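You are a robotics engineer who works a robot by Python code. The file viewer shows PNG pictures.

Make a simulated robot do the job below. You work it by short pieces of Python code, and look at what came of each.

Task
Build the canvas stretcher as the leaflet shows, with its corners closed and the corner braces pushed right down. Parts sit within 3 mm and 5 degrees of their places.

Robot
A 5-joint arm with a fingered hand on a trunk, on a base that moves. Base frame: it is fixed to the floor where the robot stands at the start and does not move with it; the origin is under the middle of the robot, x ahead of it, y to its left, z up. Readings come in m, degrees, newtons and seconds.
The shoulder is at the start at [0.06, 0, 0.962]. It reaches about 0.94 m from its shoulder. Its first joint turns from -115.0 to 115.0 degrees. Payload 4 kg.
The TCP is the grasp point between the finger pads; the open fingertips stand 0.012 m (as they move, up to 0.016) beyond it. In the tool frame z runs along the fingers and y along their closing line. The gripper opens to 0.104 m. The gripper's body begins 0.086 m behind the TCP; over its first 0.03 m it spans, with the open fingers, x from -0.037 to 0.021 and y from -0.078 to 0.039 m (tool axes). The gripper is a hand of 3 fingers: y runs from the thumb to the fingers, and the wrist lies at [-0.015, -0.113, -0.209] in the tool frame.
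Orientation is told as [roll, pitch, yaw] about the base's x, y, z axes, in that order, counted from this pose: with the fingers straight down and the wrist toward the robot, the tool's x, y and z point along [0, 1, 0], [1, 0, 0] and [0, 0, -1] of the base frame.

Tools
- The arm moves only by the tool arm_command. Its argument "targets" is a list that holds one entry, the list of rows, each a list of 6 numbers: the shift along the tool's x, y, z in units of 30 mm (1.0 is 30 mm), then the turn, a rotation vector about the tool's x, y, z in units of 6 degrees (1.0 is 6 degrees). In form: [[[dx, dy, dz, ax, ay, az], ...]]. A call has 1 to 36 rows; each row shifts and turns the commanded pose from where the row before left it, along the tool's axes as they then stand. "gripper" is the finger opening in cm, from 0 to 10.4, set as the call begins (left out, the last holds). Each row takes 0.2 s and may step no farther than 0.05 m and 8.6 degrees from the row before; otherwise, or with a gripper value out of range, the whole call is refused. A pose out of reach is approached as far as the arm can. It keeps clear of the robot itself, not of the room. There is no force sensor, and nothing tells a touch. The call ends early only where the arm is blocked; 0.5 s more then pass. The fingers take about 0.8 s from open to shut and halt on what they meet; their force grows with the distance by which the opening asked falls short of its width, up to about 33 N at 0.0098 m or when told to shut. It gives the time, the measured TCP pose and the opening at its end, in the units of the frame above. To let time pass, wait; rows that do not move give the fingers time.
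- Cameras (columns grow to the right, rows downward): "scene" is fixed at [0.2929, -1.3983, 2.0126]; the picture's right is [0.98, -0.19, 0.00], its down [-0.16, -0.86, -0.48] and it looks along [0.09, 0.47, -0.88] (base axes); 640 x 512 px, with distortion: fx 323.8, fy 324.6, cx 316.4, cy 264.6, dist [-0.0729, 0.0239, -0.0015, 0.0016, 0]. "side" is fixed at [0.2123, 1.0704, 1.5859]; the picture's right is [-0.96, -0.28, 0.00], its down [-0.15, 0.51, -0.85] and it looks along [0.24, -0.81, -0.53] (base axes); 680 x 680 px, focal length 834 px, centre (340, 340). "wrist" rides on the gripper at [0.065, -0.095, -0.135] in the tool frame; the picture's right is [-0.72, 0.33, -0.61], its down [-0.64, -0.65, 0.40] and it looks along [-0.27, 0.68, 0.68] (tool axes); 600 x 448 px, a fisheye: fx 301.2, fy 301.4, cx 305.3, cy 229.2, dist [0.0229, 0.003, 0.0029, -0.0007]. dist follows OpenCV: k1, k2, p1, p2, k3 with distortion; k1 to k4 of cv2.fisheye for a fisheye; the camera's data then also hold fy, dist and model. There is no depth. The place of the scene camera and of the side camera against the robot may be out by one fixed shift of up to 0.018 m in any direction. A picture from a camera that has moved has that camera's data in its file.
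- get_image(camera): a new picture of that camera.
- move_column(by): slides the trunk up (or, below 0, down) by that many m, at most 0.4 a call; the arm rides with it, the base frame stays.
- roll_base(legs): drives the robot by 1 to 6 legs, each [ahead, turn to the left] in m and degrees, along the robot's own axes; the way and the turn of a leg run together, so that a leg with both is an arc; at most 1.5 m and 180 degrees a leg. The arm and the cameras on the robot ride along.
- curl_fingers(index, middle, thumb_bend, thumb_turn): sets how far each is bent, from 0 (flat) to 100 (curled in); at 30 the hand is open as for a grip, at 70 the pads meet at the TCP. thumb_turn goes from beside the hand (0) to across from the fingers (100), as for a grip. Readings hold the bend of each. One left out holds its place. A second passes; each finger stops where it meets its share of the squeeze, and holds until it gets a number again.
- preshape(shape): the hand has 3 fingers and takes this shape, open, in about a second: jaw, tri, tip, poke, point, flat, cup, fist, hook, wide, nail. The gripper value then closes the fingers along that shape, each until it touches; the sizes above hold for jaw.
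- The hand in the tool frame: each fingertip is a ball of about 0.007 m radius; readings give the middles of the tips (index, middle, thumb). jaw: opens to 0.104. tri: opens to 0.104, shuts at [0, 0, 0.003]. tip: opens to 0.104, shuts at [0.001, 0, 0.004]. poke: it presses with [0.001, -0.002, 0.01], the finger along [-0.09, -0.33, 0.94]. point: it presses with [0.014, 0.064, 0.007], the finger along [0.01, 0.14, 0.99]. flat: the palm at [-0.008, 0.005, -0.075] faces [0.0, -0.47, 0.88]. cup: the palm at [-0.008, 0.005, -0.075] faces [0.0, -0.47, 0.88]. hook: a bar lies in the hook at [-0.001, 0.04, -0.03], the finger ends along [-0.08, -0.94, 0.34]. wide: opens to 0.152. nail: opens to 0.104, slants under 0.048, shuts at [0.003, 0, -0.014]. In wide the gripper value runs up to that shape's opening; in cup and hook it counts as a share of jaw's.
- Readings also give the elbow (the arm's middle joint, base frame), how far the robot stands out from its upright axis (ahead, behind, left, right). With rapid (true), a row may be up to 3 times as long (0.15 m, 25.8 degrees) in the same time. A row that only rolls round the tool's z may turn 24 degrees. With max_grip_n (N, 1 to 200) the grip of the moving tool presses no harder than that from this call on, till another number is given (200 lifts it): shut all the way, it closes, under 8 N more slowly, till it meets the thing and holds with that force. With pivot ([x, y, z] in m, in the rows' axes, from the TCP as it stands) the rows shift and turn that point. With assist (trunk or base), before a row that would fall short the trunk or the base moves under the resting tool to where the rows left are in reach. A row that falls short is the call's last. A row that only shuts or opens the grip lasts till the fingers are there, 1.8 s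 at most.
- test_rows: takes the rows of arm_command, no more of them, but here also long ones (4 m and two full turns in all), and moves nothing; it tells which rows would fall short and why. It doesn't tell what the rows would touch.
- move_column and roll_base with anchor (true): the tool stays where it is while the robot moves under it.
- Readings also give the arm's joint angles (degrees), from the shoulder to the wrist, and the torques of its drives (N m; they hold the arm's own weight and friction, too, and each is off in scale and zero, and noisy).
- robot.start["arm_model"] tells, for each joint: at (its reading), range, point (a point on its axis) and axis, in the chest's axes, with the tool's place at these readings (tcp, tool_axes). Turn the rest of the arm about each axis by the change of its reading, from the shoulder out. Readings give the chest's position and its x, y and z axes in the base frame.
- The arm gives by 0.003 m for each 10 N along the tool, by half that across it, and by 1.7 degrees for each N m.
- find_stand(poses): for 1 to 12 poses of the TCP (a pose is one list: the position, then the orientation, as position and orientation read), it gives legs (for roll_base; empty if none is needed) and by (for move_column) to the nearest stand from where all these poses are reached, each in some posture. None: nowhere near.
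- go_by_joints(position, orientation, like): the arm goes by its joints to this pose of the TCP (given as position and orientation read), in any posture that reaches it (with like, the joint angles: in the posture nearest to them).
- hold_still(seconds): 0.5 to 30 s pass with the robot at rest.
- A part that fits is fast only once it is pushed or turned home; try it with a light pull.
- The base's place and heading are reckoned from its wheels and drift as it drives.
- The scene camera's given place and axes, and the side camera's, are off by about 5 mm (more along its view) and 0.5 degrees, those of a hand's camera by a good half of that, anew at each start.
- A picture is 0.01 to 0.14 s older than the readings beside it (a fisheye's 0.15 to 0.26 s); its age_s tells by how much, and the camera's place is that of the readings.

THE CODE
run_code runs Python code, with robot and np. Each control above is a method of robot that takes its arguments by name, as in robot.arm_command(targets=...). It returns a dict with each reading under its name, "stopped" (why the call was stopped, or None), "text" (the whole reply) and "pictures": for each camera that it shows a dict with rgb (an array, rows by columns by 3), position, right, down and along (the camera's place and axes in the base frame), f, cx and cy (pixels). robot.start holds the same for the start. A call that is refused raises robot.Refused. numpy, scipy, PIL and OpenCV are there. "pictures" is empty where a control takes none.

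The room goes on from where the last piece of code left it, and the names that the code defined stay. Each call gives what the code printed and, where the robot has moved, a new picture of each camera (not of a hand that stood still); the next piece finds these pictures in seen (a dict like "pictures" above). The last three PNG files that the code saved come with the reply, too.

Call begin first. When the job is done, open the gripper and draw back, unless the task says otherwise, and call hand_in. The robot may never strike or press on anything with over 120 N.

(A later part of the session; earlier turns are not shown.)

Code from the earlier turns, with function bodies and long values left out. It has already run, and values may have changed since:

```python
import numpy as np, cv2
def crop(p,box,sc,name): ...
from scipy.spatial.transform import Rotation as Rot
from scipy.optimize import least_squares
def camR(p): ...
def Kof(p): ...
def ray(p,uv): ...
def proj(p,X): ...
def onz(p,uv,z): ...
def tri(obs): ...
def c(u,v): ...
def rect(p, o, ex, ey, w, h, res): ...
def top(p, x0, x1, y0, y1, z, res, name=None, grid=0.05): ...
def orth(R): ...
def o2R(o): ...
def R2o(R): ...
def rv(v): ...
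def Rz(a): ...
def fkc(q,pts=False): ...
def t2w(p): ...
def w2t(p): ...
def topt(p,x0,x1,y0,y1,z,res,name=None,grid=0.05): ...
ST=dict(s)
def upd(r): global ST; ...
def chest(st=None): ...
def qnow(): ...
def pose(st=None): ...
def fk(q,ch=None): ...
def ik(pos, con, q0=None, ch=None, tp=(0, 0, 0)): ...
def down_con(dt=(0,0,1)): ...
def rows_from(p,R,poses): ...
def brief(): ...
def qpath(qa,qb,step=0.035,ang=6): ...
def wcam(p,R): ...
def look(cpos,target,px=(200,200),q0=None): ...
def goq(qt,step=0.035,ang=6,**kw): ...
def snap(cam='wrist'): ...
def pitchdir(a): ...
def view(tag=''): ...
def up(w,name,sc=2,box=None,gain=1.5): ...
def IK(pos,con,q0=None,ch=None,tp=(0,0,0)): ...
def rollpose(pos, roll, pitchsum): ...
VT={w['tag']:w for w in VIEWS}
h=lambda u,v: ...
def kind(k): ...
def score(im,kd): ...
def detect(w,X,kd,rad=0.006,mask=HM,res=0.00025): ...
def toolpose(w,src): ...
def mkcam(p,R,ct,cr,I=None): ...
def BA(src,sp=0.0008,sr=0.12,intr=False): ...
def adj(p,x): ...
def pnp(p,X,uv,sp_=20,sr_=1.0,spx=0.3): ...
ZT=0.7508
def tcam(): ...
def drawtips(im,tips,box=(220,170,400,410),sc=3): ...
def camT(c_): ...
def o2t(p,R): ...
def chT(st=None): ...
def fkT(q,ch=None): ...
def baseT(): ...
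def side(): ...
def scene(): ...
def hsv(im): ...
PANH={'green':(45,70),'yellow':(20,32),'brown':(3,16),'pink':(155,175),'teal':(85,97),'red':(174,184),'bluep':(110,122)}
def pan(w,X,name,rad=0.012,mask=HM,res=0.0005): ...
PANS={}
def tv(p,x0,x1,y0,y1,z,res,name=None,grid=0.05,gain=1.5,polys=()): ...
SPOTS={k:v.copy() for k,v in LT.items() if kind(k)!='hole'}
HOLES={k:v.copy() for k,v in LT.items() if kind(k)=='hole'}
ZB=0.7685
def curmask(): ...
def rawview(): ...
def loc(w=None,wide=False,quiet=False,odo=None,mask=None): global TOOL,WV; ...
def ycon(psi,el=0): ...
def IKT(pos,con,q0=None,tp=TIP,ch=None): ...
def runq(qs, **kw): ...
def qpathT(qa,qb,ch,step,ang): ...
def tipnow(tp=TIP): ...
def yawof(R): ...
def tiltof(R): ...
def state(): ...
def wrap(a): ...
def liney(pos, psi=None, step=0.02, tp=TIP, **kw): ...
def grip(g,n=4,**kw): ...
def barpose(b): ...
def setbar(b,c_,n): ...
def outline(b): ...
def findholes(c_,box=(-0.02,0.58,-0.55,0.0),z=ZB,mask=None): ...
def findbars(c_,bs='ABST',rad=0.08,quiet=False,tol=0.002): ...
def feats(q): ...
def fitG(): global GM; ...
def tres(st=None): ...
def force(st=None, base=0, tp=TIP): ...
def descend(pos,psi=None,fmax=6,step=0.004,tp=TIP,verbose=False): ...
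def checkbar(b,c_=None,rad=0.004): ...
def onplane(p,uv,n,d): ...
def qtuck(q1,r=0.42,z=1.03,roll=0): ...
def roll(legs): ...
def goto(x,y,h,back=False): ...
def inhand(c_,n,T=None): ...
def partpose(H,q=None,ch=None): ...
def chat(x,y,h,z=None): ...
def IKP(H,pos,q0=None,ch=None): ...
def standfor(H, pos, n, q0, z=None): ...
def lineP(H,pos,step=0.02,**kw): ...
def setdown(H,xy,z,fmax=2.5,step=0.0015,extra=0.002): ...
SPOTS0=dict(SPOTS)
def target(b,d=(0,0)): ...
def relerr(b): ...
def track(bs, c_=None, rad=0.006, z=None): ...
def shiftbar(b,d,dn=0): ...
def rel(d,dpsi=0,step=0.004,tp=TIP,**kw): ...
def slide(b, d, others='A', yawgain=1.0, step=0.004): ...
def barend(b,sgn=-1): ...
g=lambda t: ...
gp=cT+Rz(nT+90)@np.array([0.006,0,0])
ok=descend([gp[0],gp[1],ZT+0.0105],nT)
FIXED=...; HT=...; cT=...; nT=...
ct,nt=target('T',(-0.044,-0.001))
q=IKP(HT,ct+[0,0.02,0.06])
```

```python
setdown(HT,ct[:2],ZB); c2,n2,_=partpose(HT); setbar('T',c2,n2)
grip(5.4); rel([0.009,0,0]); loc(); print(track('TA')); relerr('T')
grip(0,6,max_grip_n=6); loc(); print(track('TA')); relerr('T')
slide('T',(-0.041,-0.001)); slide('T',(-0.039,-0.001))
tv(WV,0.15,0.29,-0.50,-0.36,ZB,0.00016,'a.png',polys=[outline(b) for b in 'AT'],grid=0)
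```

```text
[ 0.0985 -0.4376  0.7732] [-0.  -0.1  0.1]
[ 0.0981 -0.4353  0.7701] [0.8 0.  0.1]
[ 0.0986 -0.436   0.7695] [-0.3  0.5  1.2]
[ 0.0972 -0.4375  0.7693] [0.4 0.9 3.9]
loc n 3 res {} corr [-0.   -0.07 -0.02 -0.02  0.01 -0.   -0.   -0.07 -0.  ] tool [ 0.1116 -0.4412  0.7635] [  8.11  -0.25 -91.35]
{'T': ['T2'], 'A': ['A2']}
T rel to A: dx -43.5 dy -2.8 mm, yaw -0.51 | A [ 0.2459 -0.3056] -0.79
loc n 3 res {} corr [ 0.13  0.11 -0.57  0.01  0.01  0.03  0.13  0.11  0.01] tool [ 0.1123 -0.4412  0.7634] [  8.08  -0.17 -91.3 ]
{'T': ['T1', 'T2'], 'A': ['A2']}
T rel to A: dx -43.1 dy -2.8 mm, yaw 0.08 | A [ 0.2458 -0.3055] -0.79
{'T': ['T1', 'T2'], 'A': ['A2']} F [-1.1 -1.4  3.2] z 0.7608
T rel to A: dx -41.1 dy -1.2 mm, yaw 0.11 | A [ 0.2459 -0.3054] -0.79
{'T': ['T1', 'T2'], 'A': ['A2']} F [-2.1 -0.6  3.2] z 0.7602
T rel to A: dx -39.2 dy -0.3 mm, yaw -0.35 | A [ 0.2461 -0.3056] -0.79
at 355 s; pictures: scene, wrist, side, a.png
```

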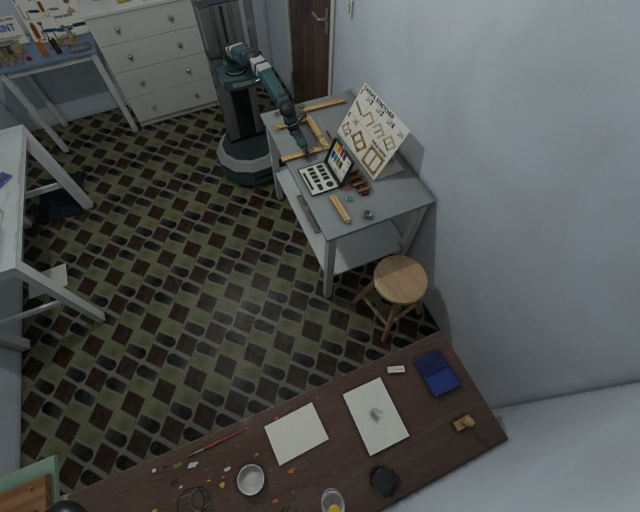

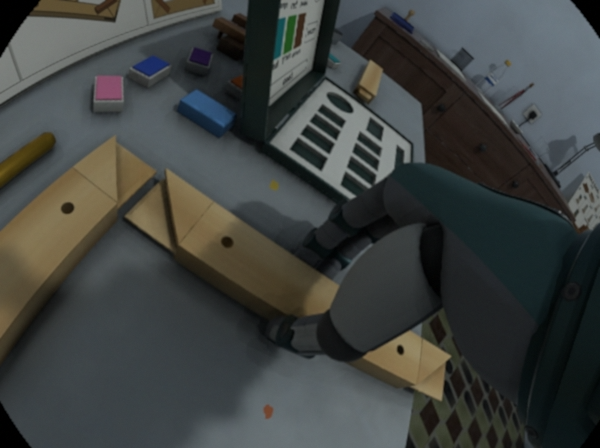

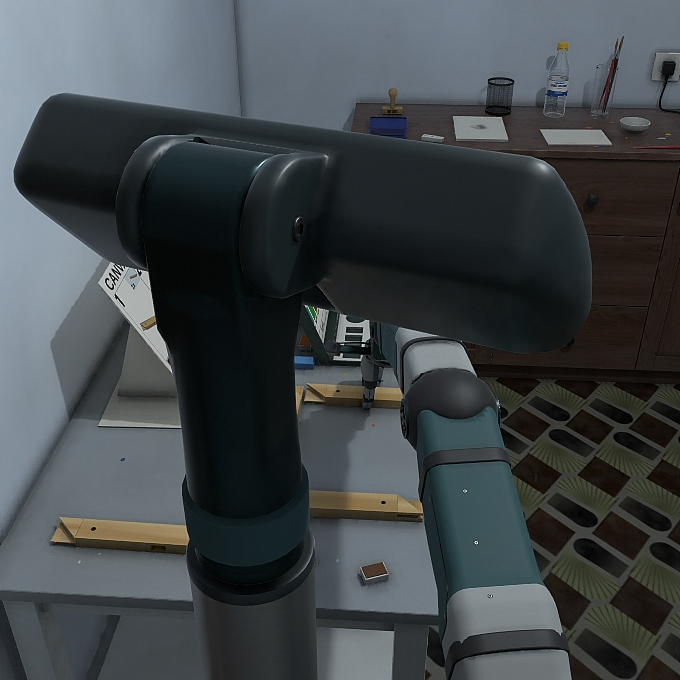

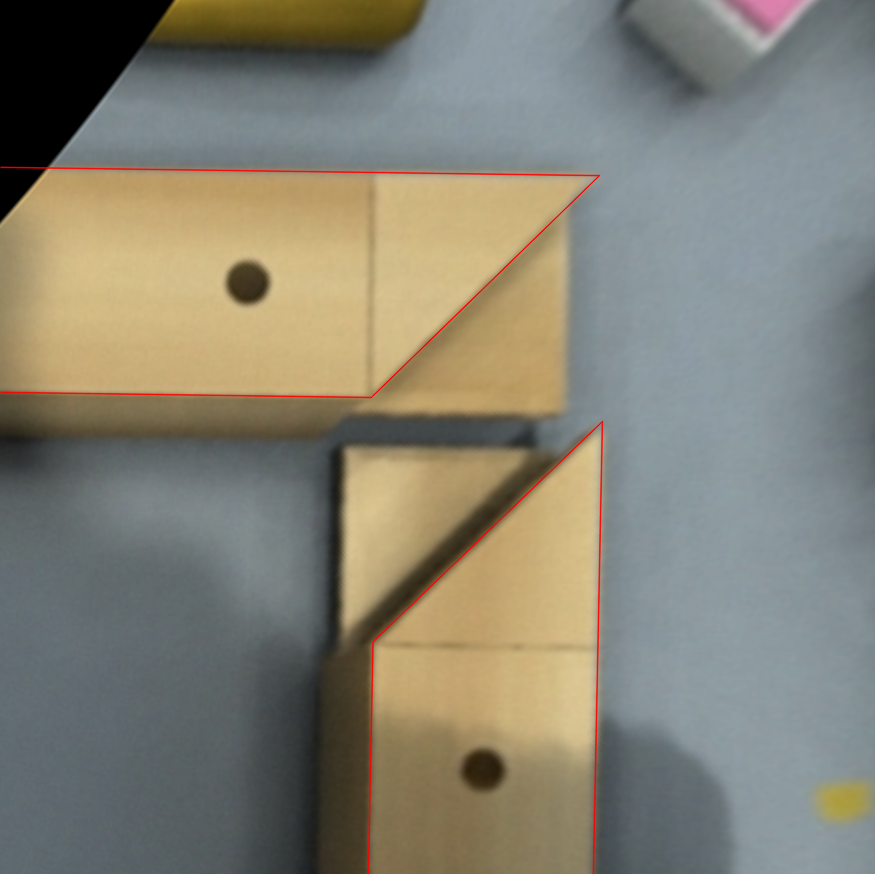

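```python
rel([0,0,0.0005]); slide('T',(-0.0375,-0.0014))
grip(5.4); rel([0,0,0.03],step=0.01); rel([0.02,0.04,0.04],step=0.02); loc(); print(track('TA')); relerr('T')
upd(robot.preshape(shape='tip')); grip(1.2)
e,ax=barend('T'); pp=e-ax*0.013; psi=barpose('T')[1]
liney([pp[0],pp[1],ZT+0.06],psi); liney([pp[0],pp[1],ZT+0.035],psi); loc(); print(track('T')); 
print(descend([pp[0],pp[1],ZT+0.0118],psi)); loc(); state(); print(track('TA')); relerr('T')
for i in range(5):
    a0=HOLES['A2'].copy(); rel(ax*0.004,0,0.002); loc(quiet=True); print(track('TA',rad=0.007),force().round(1)); relerr('T')
    if np.linalg.norm(HOLES['A2']-a0)>0.0015: print('A moved',HOLES['A2']-a0); break
```

```text
{'T': ['T1', 'T2'], 'A': ['A2']} F [-1.9 -0.1  3.1] z 0.7601
T rel to A: dx -38.0 dy -0.8 mm, yaw 0.63 | A [ 0.2461 -0.3056] -0.79
loc n 2 res {} corr [ 0.   -0.05  0.21 -0.02  0.02  0.03  0.   -0.05  0.  ] tool [ 0.1392 -0.3977  0.8327] [ 10.02   0.1  -91.37]
{'T': ['T2'], 'A': ['A2']}
T rel to A: dx -37.5 dy -0.4 mm, yaw 0.63 | A [ 0.2458 -0.3056] -0.79
loc n 3 res {} corr [ 0.16 -0.14 -0.43  0.01  0.02  0.02  0.16 -0.14  0.01] tool [-0.0287 -0.4355  0.7868] [ -0.29  -0.03 -90.18]
{'T': ['T1', 'T2']}
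True
loc n 3 res {} corr [ 0.27 -0.28 -0.41  0.    0.02  0.05  0.27 -0.28  0.02] tool [-0.0278 -0.4353  0.7657] [ -0.28  -0.19 -90.14]
t 371.9 tip [-0.0285 -0.4354  0.7628] yaw -90.18 tilt -0.25 el 0.19 q [ 2.6 61.9 52.7 28.2 -0.4] w 0.0102 tq [ -1.1  -32.7   -7.45  -0.83  -0.07]
{'T': ['T1', 'T2'], 'A': []}
T rel to A: dx -37.7 dy -0.4 mm, yaw 0.63 | A [ 0.2458 -0.3056] -0.79
{'T': ['T1', 'T2'], 'A': []} [ 0.1 -0.3 -0.4]
T rel to A: dx -37.8 dy -0.3 mm, yaw 0.57 | A [ 0.2458 -0.3056] -0.79
{'T': ['T1', 'T2'], 'A': []} [-0.2 -0.7 -0.7]
T rel to A: dx -35.2 dy -0.4 mm, yaw 0.51 | A [ 0.2458 -0.3056] -0.79
{'T': ['T1', 'T2'], 'A': []} [-0.3 -0.5 -0.6]
T rel to A: dx -31.6 dy -0.4 mm, yaw 0.62 | A [ 0.2458 -0.3056] -0.79
{'T': ['T1', 'T2'], 'A': []} [ 0.  -0.5 -0.7]
T rel to A: dx -28.6 dy -1.1 mm, yaw 1.12 | A [ 0.2458 -0.3056] -0.79
{'T': ['T1', 'T2'], 'A': []} [-0.5 -0.2 -0.2]
T rel to A: dx -23.8 dy -1.1 mm, yaw 0.94 | A [ 0.2458 -0.3056] -0.79
at 378 s; pictures: scene, wrist, side
```

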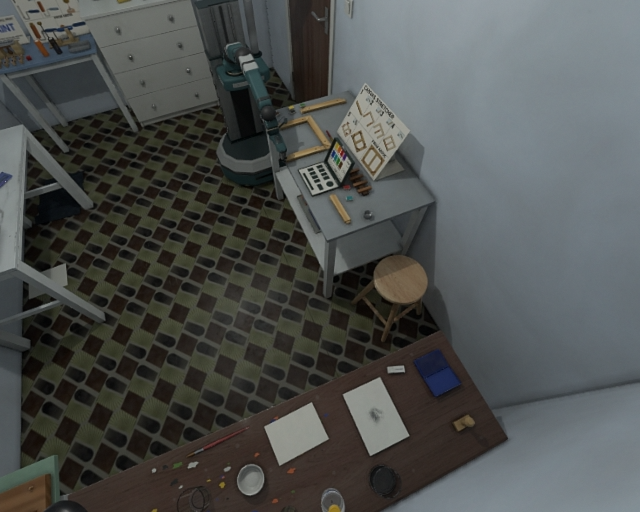

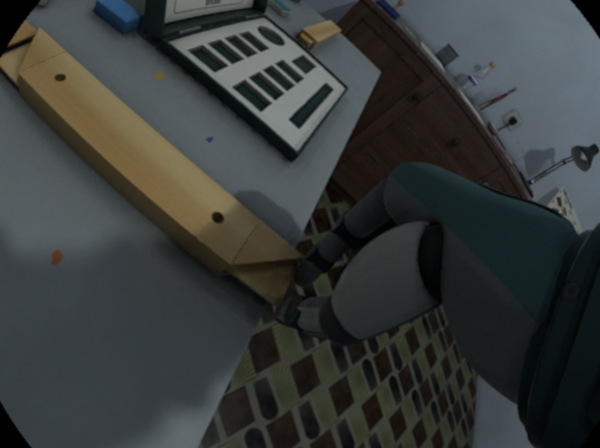

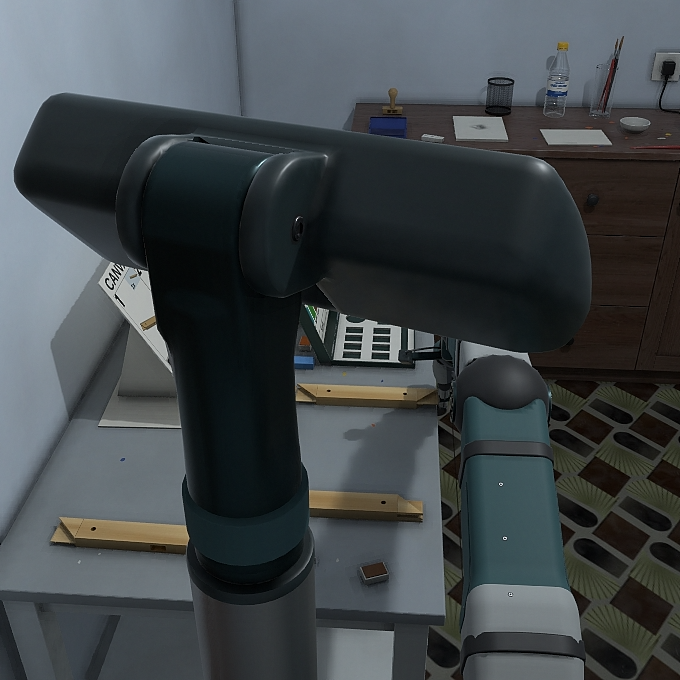

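```python
def peek(pos,bs,pitch=-10):
    rel([0,0,0.03],step=0.01); runq([IKT(pos,down_con(pitchdir(pitch)))]); loc(quiet=True); print(track(bs,rad=0.008))
rel(-ax*0.005); peek([0.12,-0.36,0.87],'TAS'); relerr('T'); relerr('S')
tv(WV,0.15,0.29,-0.50,-0.36,ZB,0.00016,'a.png',polys=[outline(b) for b in 'AT'],grid=0)
```

```text
{'T': ['T2'], 'A': ['A1'], 'S': []}
T rel to A: dx -25.9 dy -1.1 mm, yaw 0.94 | A [ 0.2479 -0.3055] -0.79
S rel to A: dx -1.6 dy -1.5 mm, yaw 0.91 | A [ 0.2479 -0.3055] -0.79
at 382 s; pictures: scene, wrist, side, a.png
```

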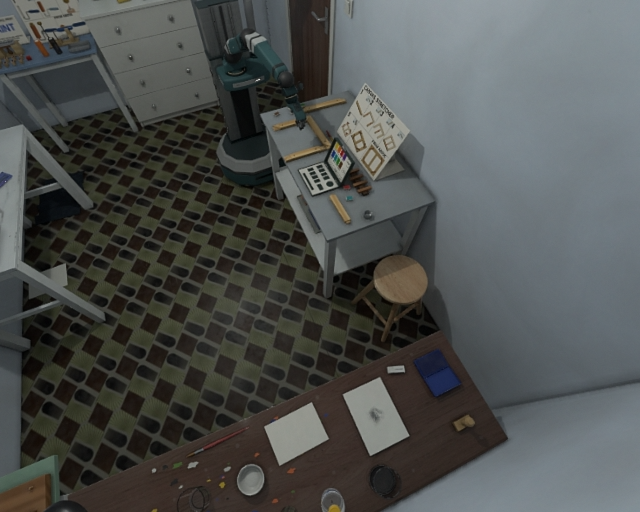

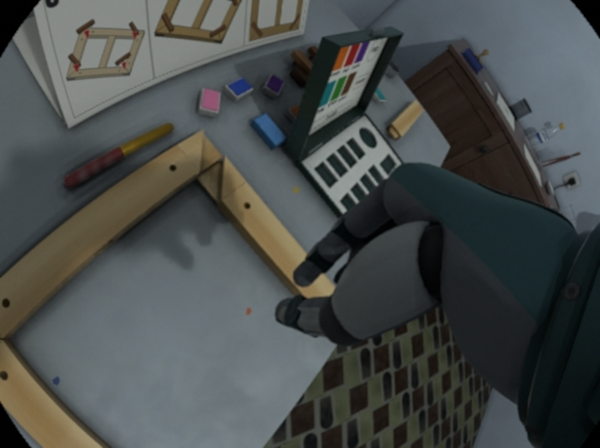

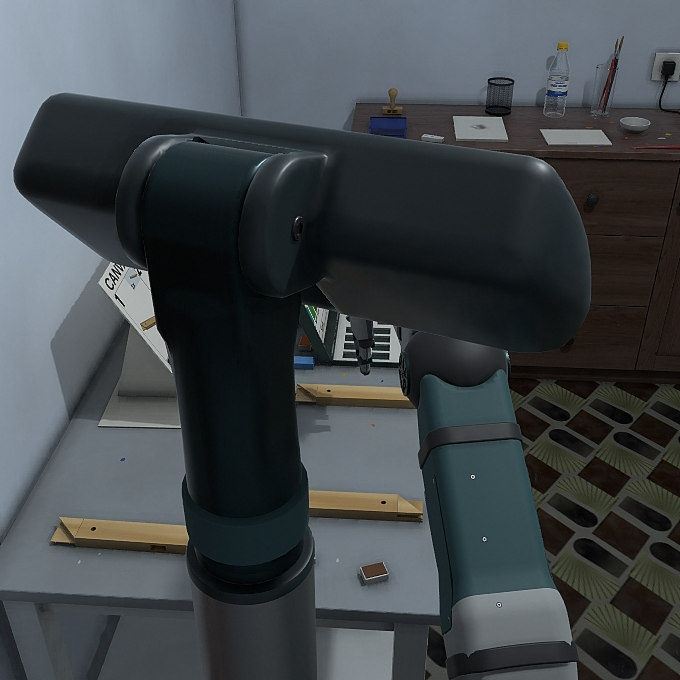

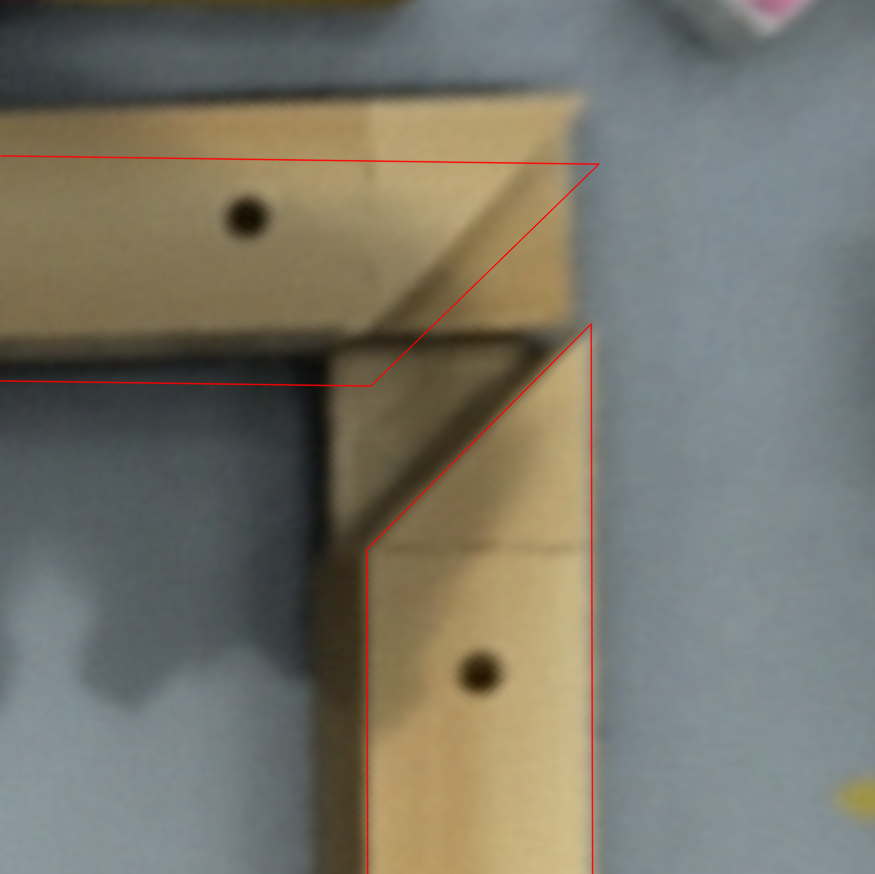

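```python
upd(robot.preshape(shape='jaw')); grip(10.4)
runq([IKT([0.10,-0.28,0.88],down_con(pitchdir(-8)))]); loc(); findbars(WV,'AST'); 
def relerr(b):
    cA,nA=barpose('A'); c2,n=barpose(b); ct,nt=target(b); e=Rz(nA).T@(c2-ct); y=wrap(n-nt); k=np.sin(np.radians(y))
    if b=='B': print(b,'rel: dx %.1f (L %.1f R %.1f) dy %.1f yaw %.2f'%(e[0]*1e3,e[0]*1e3-132*k,e[0]*1e3+132*k,e[1]*1e3,y),'| A',cA[:2].round(4),round(nA,2))
    else: print(b,'rel: dx %.1f dy %.1f (far %.1f near %.1f) yaw %.2f'%(e[0]*1e3,e[1]*1e3,e[1]*1e3+102*k,e[1]*1e3-102*k,y),'| A',cA[:2].round(4),round(nA,2))
    return e[:2],y
relerr('S');relerr('T')
def take(b,along=0.014,gf=6,z=0.0113,op=5.8,flip=False,others='A'):
    c2,n=barpose(b); e,ax=barend(b); gp=c2+ax*along; psi=n if abs(wrap(n-yawof(fkT(qnow())[1])))<90 else n+180
    grip(op); liney([gp[0],gp[1],ZT+0.06],psi); liney([gp[0],gp[1],ZT+0.034],psi); loc(quiet=True)
    assert checkbar(b); assert descend([gp[0],gp[1],ZT+z],psi); loc(quiet=True); assert checkbar(b)
    grip(0,6,max_grip_n=gf); loc(quiet=True); print(track(b+others),force().round(1))
take('T'); relerr('T')
slide('T',(-0.040,-0.0022)); slide('T',(-0.037,-0.0022))
```

```text
loc n 3 res {} corr [-0.04  0.05 -0.21  0.01  0.02 -0.01 -0.04  0.05 -0.  ] tool [ 0.0996 -0.2798  0.8802] [ -0.13   7.95 -78.72]
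A c [ 0.2523 -0.3055] n 1.78 moved 8.6 len 188.3
S c [ 0.1459 -0.1732] n 90.10 moved 0.5 len 128.2
T not found
S rel: dx -0.2 dy 3.6 (far 0.6 near 6.6) yaw -1.69 | A [ 0.2523 -0.3055] 1.78
T rel: dx -36.1 dy 4.9 (far 2.0 near 7.8) yaw -1.64 | A [ 0.2523 -0.3055] 1.78
check {'T1': None, 'T2': array([0. , 0.1])}
check {'T1': None, 'T2': array([0. , 0.1])}
{'T': ['T1', 'T2'], 'A': ['A2']} [-0.1 -0.4 -0.6]
T rel: dx -35.5 dy 6.9 (far 5.6 near 8.2) yaw -0.73 | A [ 0.2519 -0.3054] 1.78
{'T': ['T1', 'T2'], 'A': ['A2']} F [ 0.  -0.5 -0.9] z 0.7633
T rel: dx -40.4 dy -2.4 (far -3.2 near -1.5) yaw -0.47 | A [ 0.252  -0.3053] 1.78
{'T': ['T1', 'T2'], 'A': ['A2']} F [-0.1 -0.4 -0.6] z 0.7626
T rel: dx -35.5 dy -2.6 (far -5.5 near 0.3) yaw -1.62 | A [ 0.2521 -0.3055] 1.78
at 400 s; pictures: scene, wrist, side
```

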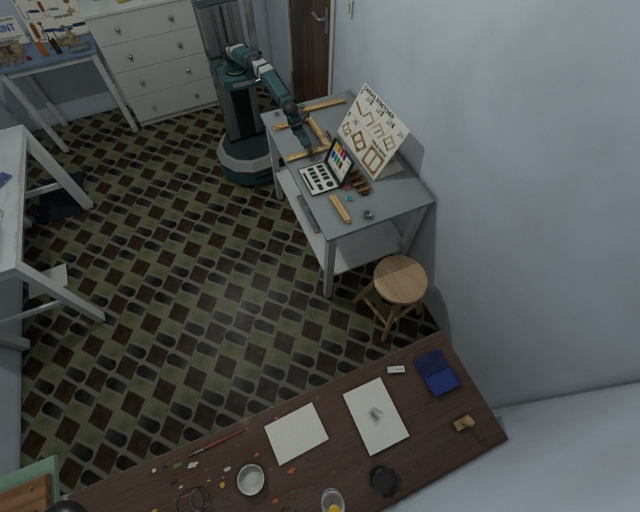

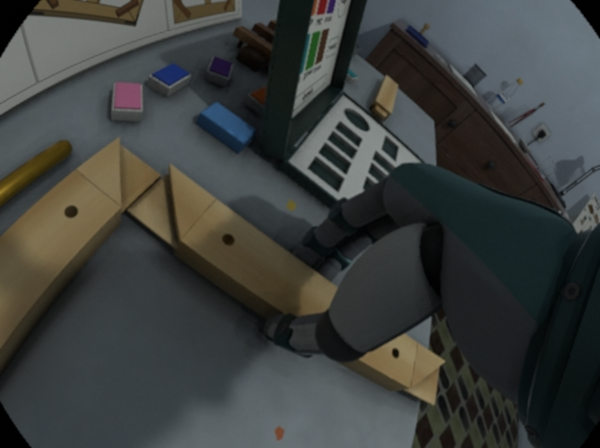

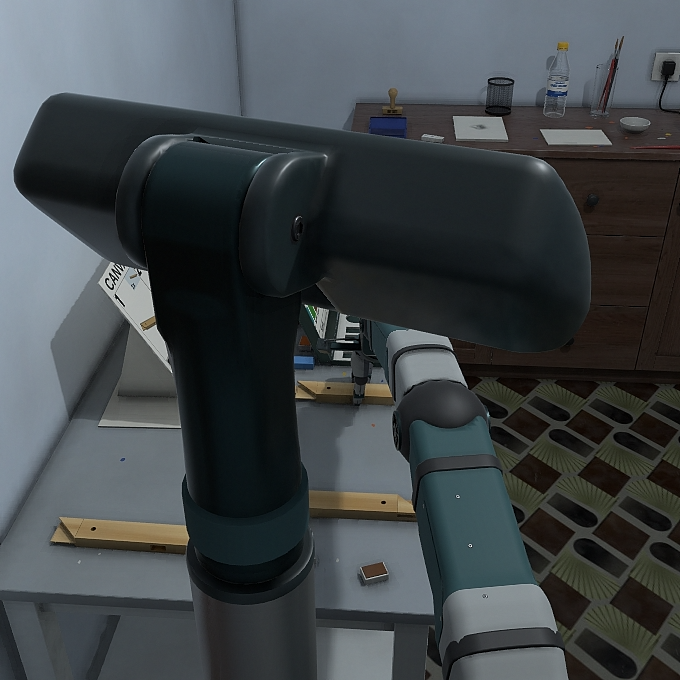

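```python
for dx in(-0.032,-0.028,-0.023,-0.018):
    a0=HOLES['A2'].copy(); slide('T',(dx,-0.002),step=0.002,yawgain=0.5)
    if np.linalg.norm(HOLES['A2']-a0)>0.0012: print('A moved',HOLES['A2']-a0); break
tv(WV,0.15,0.29,-0.50,-0.36,ZB,0.00016,'a.png',polys=[outline(b) for b in 'AT'],grid=0)
```

```text
{'T': ['T1', 'T2'], 'A': ['A2']} F [-0.6 -0.6 -1. ] z 0.7618
T rel: dx -32.3 dy -0.2 (far -0.7 near 0.3) yaw -0.31 | A [ 0.2519 -0.3053] 1.78
{'T': ['T1', 'T2'], 'A': ['A2']} F [-0.1 -0.8 -0.9] z 0.7613
T rel: dx -28.5 dy -2.0 (far 0.0 near -4.0) yaw 1.13 | A [ 0.252  -0.3054] 1.78
LEN T 0.12923881790134262
{'T': ['T1', 'T2'], 'A': ['A2']} F [-0.  -0.  -1.2] z 0.7635
T rel: dx -23.4 dy -3.3 (far -4.0 near -2.6) yaw -0.37 | A [ 0.2522 -0.3054] 1.78
{'T': ['T1', 'T2'], 'A': ['A2']} F [ 0.3 -1.  -1.1] z 0.7623
T rel: dx -18.3 dy -0.9 (far -1.2 near -0.6) yaw -0.16 | A [ 0.2522 -0.3054] 1.78
at 406 s; pictures: scene, wrist, side, a.png
```

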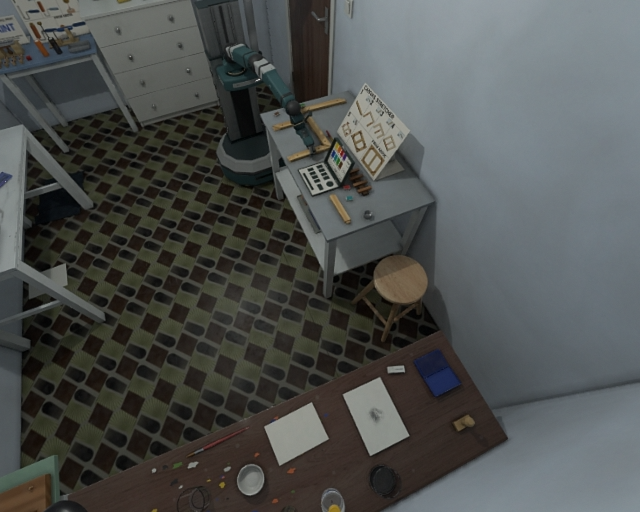

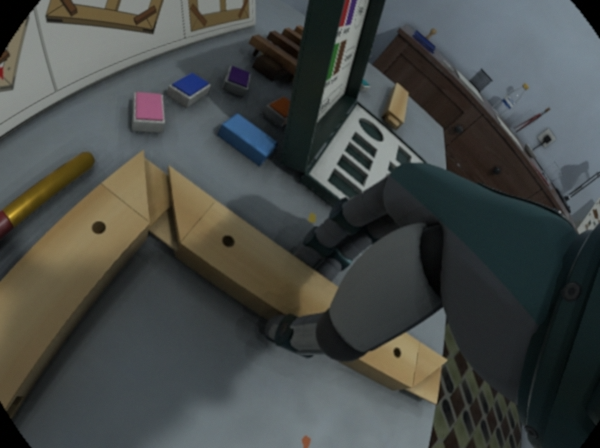

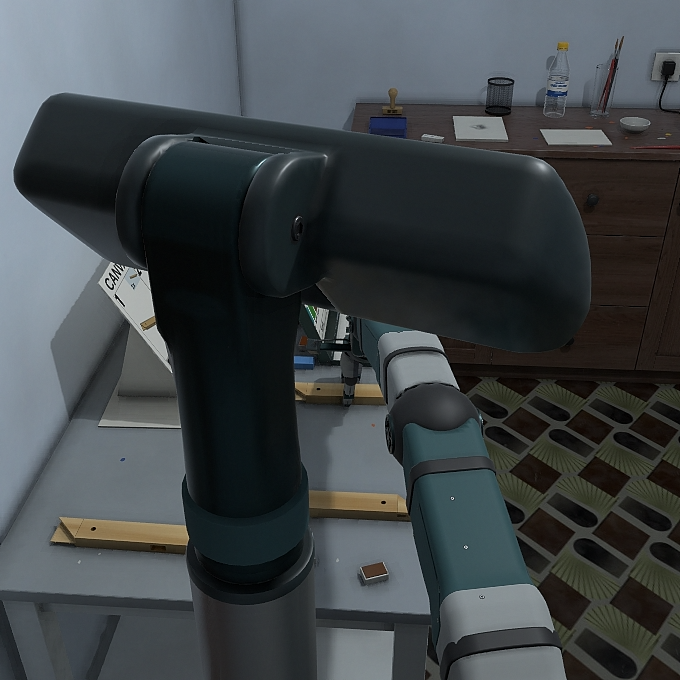

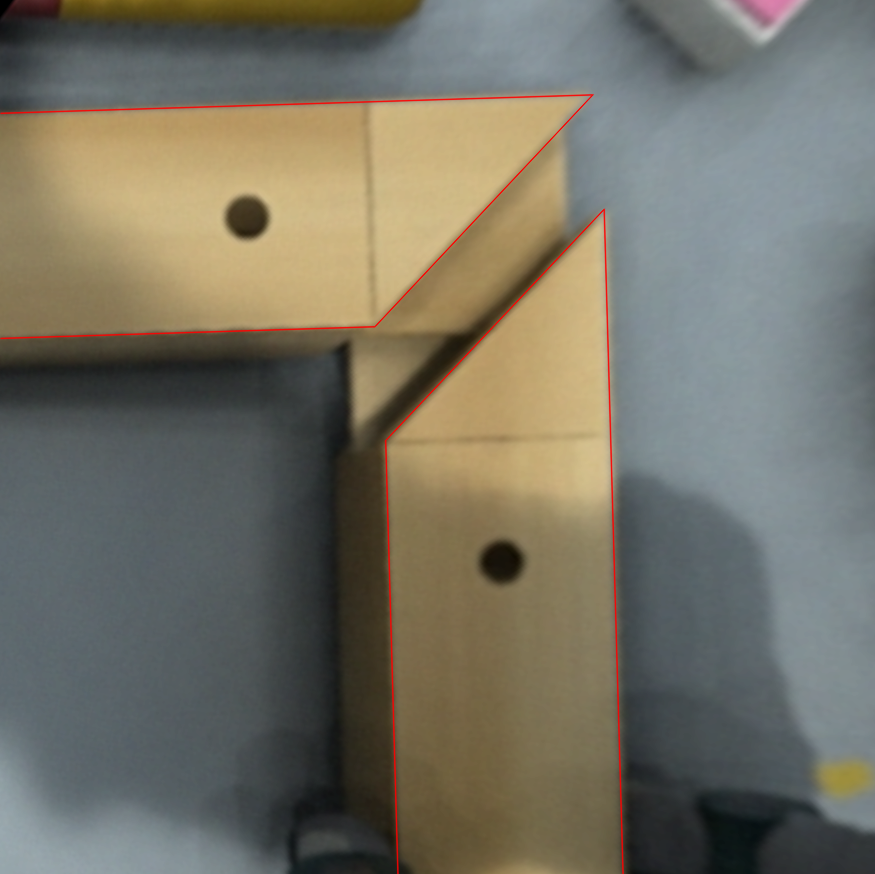

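```python
def step_(b,dx,dy=0,dn=0,others='A',st=0.002):
    nA=barpose('A')[1]; d=Rz(nA)@np.array([dx,dy,0]); rel(d,dn,st); shiftbar(b,d,dn); f=force(); loc(quiet=True); t=track(b+others,rad=0.007); print(t,'F',f.round(1),'z %.4f'%tipnow()[2]); return relerr(b)
for dx in(0.006,0.005,0.004):
    a0=HOLES['A2'].copy(); e,y=step_('T',dx,-0.0002)
    if np.linalg.norm(HOLES['A2']-a0)>0.0012: print('A moved',HOLES['A2']-a0); break
else:
    e,y=step_('T',-e[0],0)
tv(WV,0.15,0.29,-0.50,-0.36,ZB,0.00016,'a.png',polys=[outline(b) for b in 'AT'],grid=0)
```

```text
{'T': ['T1', 'T2'], 'A': ['A2']} F [-0.1 -0.5 -1.5] z 0.7632
T rel: dx -12.4 dy -1.5 (far -1.4 near -1.6) yaw 0.04 | A [ 0.252  -0.3048] 1.78
{'T': ['T1', 'T2'], 'A': ['A2']} F [-0.2 -0.2 -1.4] z 0.7626
T rel: dx -9.4 dy -3.1 (far -1.0 near -5.2) yaw 1.18 | A [ 0.2543 -0.3052] 1.78
A moved [ 0.0023 -0.0004  0.    ]
at 409 s; pictures: scene, wrist, side, a.png
```

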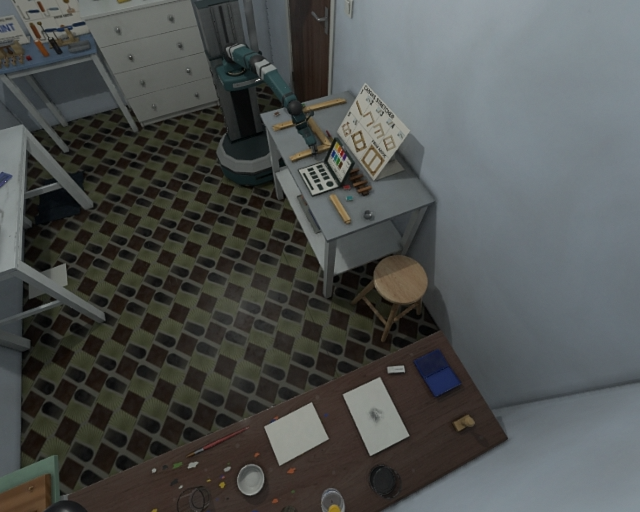

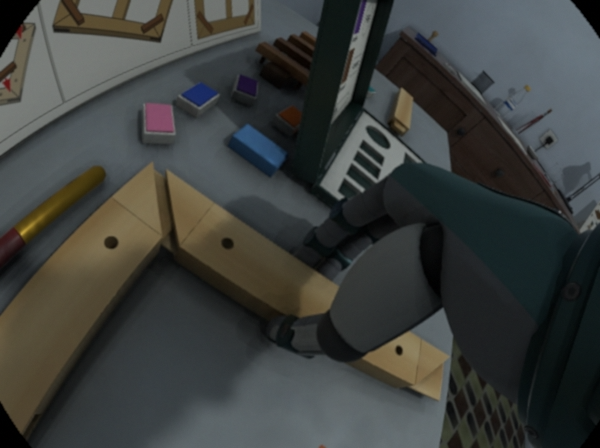

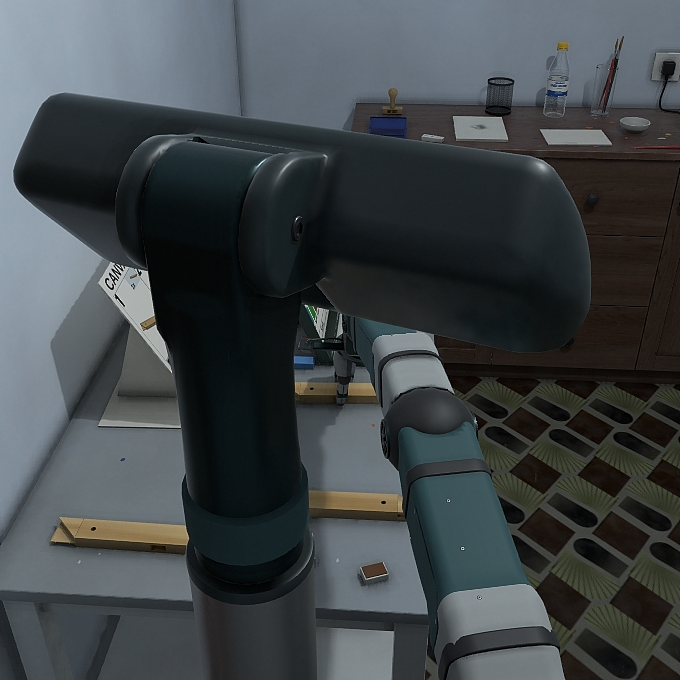

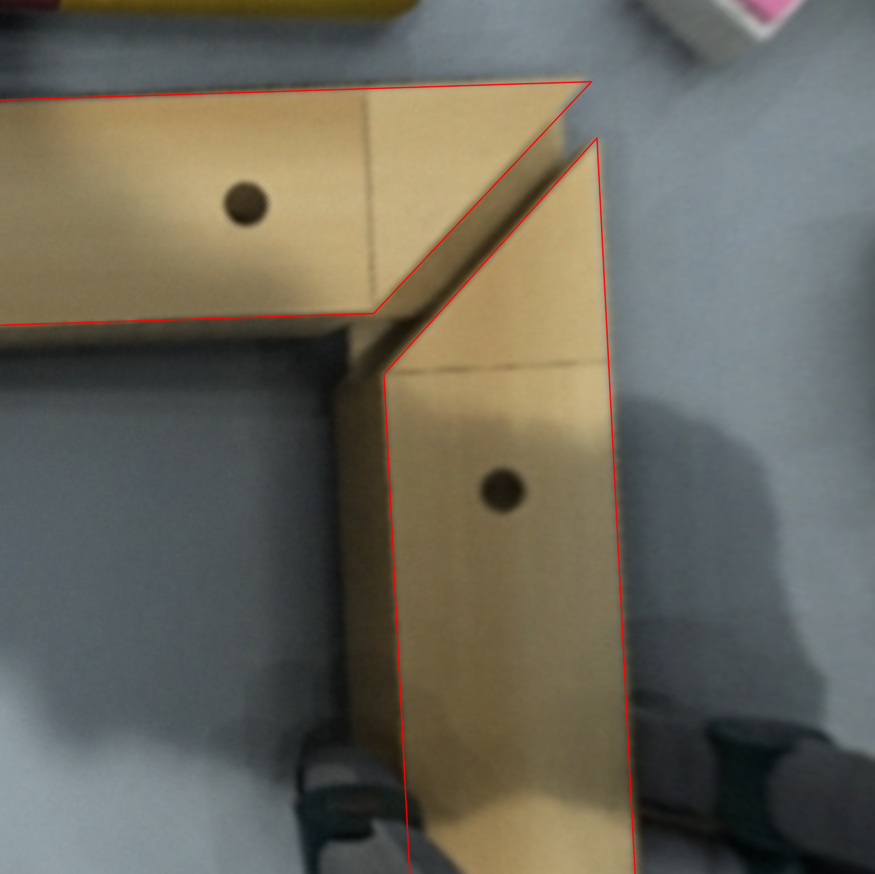

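```python
grip(5.4); rel([0,0,0.03],step=0.01); grip(10.4); runq([IKT([0.10,-0.28,0.88],down_con(pitchdir(-8)))]); loc(); print(track('AST',rad=0.008)); relerr('S'); e0,_=relerr('T')
upd(robot.preshape(shape='tip')); grip(1.2)
e,ax=barend('T'); pp=e-ax*0.013; psi=barpose('T')[1]
liney([pp[0],pp[1],ZT+0.06],psi); liney([pp[0],pp[1],ZT+0.035],psi); loc(); print(track('T')); 
print(descend([pp[0],pp[1],ZT+0.0118],psi)); loc(); state(); print(track('TA')); e0,_=relerr('T')
for i in range(6):
    rel(ax*min(0.004,max(0.0012,-e0[0]+0.0003)),0,0.002); loc(quiet=True); print(track('TA',rad=0.007),force().round(1)); e0,_=relerr('T')
    if e0[0]>-0.0002: break
rel(-ax*0.005); rel([0,0,0.04],step=0.01); upd(robot.preshape(shape='jaw')); grip(10.4); runq([IKT([0.10,-0.28,0.88],down_con(pitchdir(-8)))]); loc(); print(track('AST',rad=0.008)); relerr('S'); e0,_=relerr('T')
tv(WV,0.0,0.32,-0.50,-0.12,ZB,0.0004,'a.png',polys=[outline(b) for b in 'AST'],grid=0)
```

```text
loc n 3 res {} corr [-0.12  0.05  0.17 -0.01  0.01  0.03 -0.12  0.05  0.  ] tool [ 0.1013 -0.2812  0.8844] [  0.11   8.02 -79.02]
{'A': ['A1', 'A2'], 'S': ['S1', 'S2'], 'T': ['T2']}
S rel: dx -0.1 dy 4.3 (far 0.6 near 8.1) yaw -2.11 | A [ 0.2534 -0.3056] 2.3
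T rel: dx -9.8 dy -1.5 (far -0.4 near -2.7) yaw 0.66 | A [ 0.2534 -0.3056] 2.3
loc n 3 res {} corr [ 0.14 -0.25 -0.22 -0.    0.03  0.05  0.14 -0.25  0.02] tool [ 0.0146 -0.4513  0.7903] [ -0.37  -0.01 -86.97]
{'T': ['T1', 'T2']}
True
loc n 3 res {} corr [ 0.35 -0.07 -0.24  0.    0.01  0.03  0.35 -0.07  0.03] tool [ 0.0134 -0.4498  0.765 ] [ -0.36   0.01 -87.04]
t 428.0 tip [ 0.0124 -0.4502  0.7622] yaw -87.10 tilt -0.31 el -0.01 q [-0.4 66.6 43.6 32.8 -0.5] w 0.0114 tq [ -1.34 -33.66  -7.65  -0.75  -0.06]
{'T': ['T1', 'T2'], 'A': []}
T rel: dx -9.5 dy -1.5 (far -0.8 near -2.1) yaw 0.38 | A [ 0.2534 -0.3056] 2.3
{'T': ['T1', 'T2'], 'A': []} [ 0.3 -0.3 -0.6]
T rel: dx -9.5 dy -1.6 (far -0.9 near -2.2) yaw 0.36 | A [ 0.2534 -0.3056] 2.3
{'T': ['T1', 'T2'], 'A': []} [ 0.2 -0.2 -0.4]
T rel: dx -9.1 dy -1.5 (far -0.8 near -2.3) yaw 0.43 | A [ 0.2534 -0.3056] 2.3
{'T': ['T1', 'T2'], 'A': []} [-0.1 -0.3 -0.4]
T rel: dx -5.1 dy -1.5 (far -0.2 near -2.8) yaw 0.74 | A [ 0.2534 -0.3056] 2.3
{'T': ['T1', 'T2'], 'A': []} [ 0.  -0.5 -0.8]
T rel: dx -0.9 dy -1.6 (far -0.4 near -2.9) yaw 0.71 | A [ 0.2534 -0.3056] 2.3
{'T': ['T1', 'T2'], 'A': []} [ 0.  -0.3 -0.7]
T rel: dx 1.3 dy -1.9 (far -0.9 near -2.9) yaw 0.58 | A [ 0.2534 -0.3056] 2.3
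loc n 3 res {} corr [ 0.   -0.24  0.43 -0.04 -0.    0.02  0.   -0.24  0.  ] tool [ 0.1006 -0.2784  0.8852] [ -0.11   8.15 -78.54]
{'A': ['A1', 'A2'], 'S': ['S1', 'S2'], 'T': ['T2']}
S rel: dx -0.2 dy 4.6 (far 0.5 near 8.6) yaw -2.27 | A [ 0.2537 -0.3057] 2.47
T rel: dx 0.3 dy -1.1 (far -0.4 near -1.9) yaw 0.41 | A [ 0.2537 -0.3057] 2.47
at 440 s; pictures: scene, wrist, side, a.png
```

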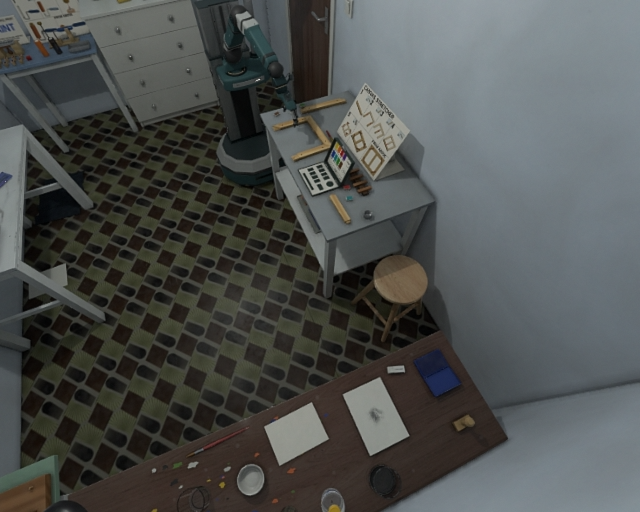

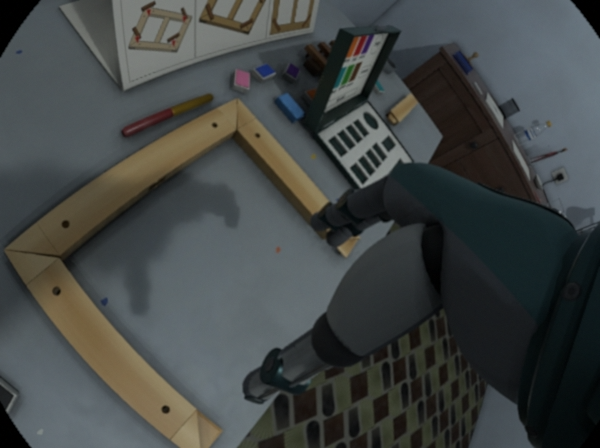

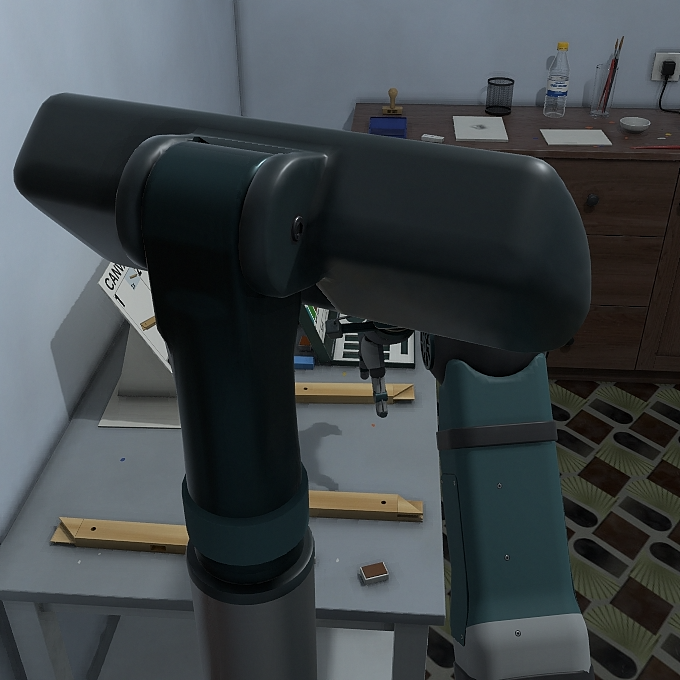

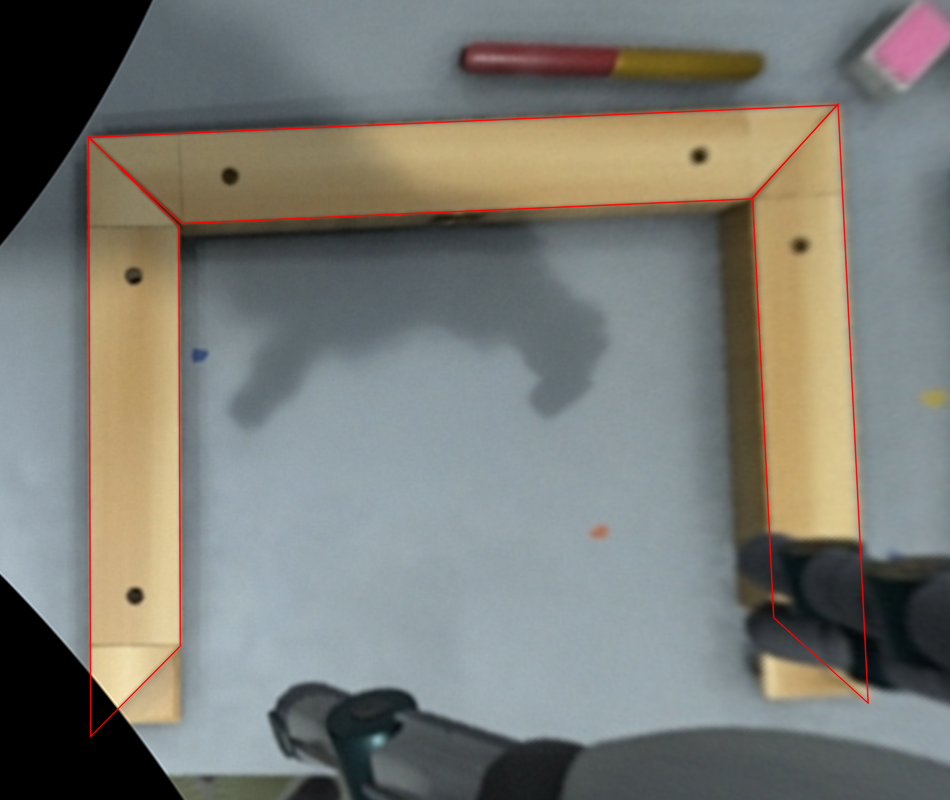

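```python
SPOTS['blue4']=onz(WV,detect(WV,onz(WV,(19,52),ZT)[0],'blue',rad=0.006) if detect(WV,onz(WV,(19,52),ZT)[0],'blue',rad=0.006) is not None else (19,52),ZT)[0]; print(SPOTS['blue4']); SPOTS.pop('blue4')
SPOTS['blue2']=SPOTS0['blue2']
runq([qtuck(-10,0.42,1.0)]); runq([qtuck(20,0.42,1.0)])
goto(-0.43,0.39,-90,back=True); runq([qtuck(-75,0.45,1.03)])
b=baseT(); goto(-0.42,-0.86,-90)
```

```text
[ 0.4832 -0.2584  0.7508]
base [ -0.4465   0.3869 -88.259 ] None
base [ -0.4177  -0.8888 -89.759 ] None
at 466 s; pictures: scene, wrist, side
```

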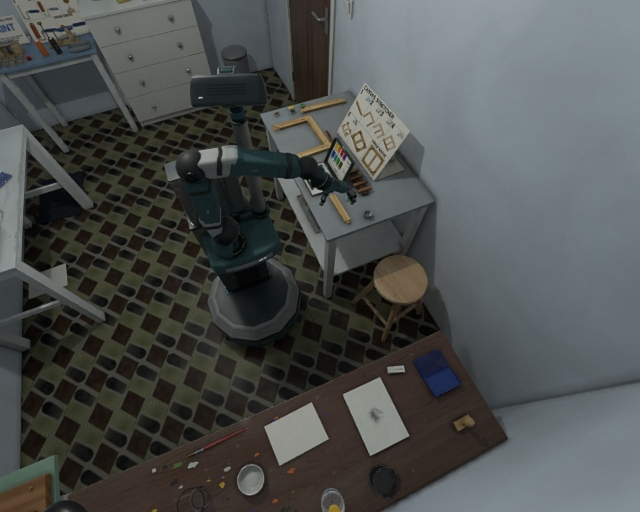

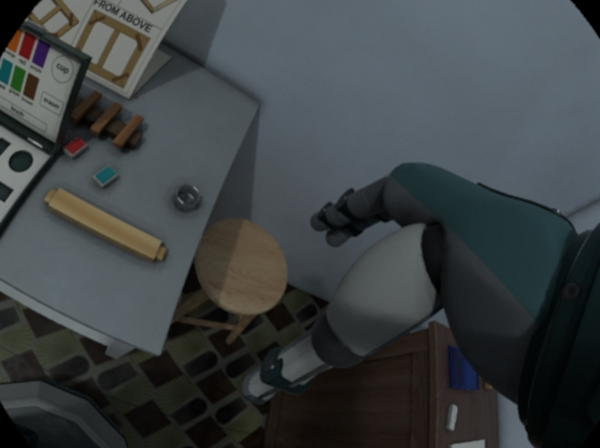

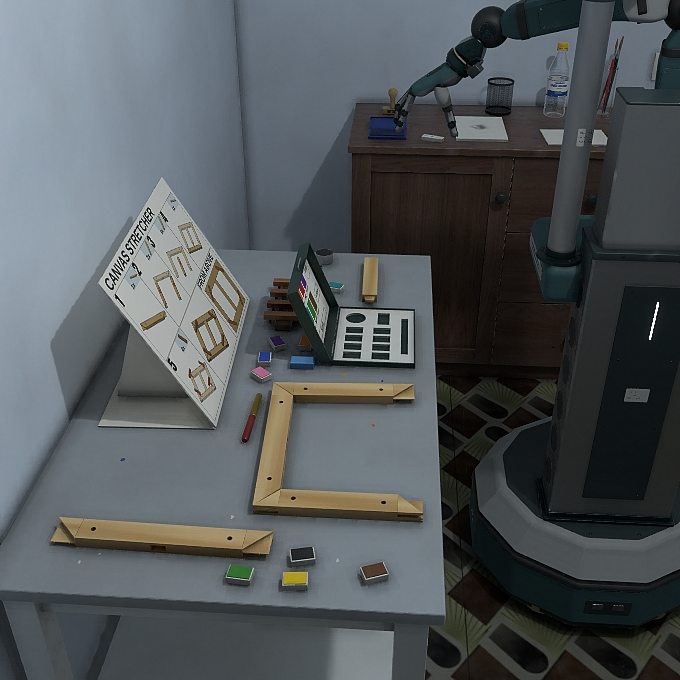

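```python
PANH['red']=(172,186)
for nm,g_ in {'teal':(0.2,-0.818),'red':(0.216,-0.752)}.items():
    ob=[]
    for t in('rack','rack2','rack3','rack4'):
        uv=pan(VT[t]['T'],[g_[0],g_[1],0.7635],nm,rad=0.02)
        if uv is not None: ob.append((VT[t]['T'],uv)); print(nm,t,onz(VT[t]['T'],uv,0.7635))
    if len(ob)>0: PANS[nm]=np.mean([onz(a,b,0.7635)[0] for a,b in ob],0)
print(PANS)
runq([IKT([0.20,-0.92,0.90],down_con(pitchdir(-10)))]); loc(wide=True); loc(wide=True); print(baseT()); W1=WV
tv(WV,0.07,0.35,-0.99,-0.63,ZB,0.0003,'a.png'); findbars(side()); relerr('S');relerr('T')
```

```text
teal rack [[ 0.2026 -0.8194  0.7635]]
teal rack2 [[ 0.2027 -0.8197  0.7635]]
teal rack3 [[ 0.2021 -0.8192  0.7635]]
teal rack4 [[ 0.2032 -0.82    0.7635]]
red rack [[ 0.2199 -0.7493  0.7635]]
red rack2 [[ 0.2198 -0.7494  0.7635]]
red rack3 [[ 0.2194 -0.7493  0.7635]]
red rack4 [[ 0.2199 -0.7503  0.7635]]
{'green': array([ 0.2626, -0.0375,  0.7639]), 'yellow': array([ 0.1905, -0.0328,  0.7635]), 'brown': array([ 0.0898, -0.0532,  0.7633]), 'pink': array([ 0.3064, -0.4911,  0.7635]), 'teal': array([ 0.2026, -0.8196,  0.7635]), 'red': array([ 0.2198, -0.7496,  0.7635])}
loc n 4 res {} corr [ 0.    0.01 -0.46 -0.01  0.02 -0.    5.89 29.85  0.27] tool [ 0.2077 -0.8845  0.9048] [ 0.03 10.13  1.75]
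loc n 4 res {} corr [ 0.    0.   -0.25 -0.01  0.01  0.    0.03  0.02  0.  ] tool [ 0.2077 -0.8845  0.9051] [ 0.03 10.11  1.76]
[ -0.4118  -0.8589 -89.487 ]
A c [ 0.2537 -0.3054] n 2.53 moved 0.4 len 187.6
B c [ 0.379  -0.0912] n -90.93 moved 0.3 len 187.9
S c [ 0.1457 -0.1737] n 90.55 moved 0.5 len 128.1
T c [ 0.1581 -0.443 ] n -86.73 moved 0.5 len 127.7
S rel: dx -0.1 dy 4.2 (far 0.7 near 7.8) yaw -1.97 | A [ 0.2537 -0.3054] 2.53
T rel: dx 0.4 dy -1.3 (far 0.0 near -2.6) yaw 0.75 | A [ 0.2537 -0.3054] 2.53
at 469 s; pictures: scene, wrist, side, a.png
```

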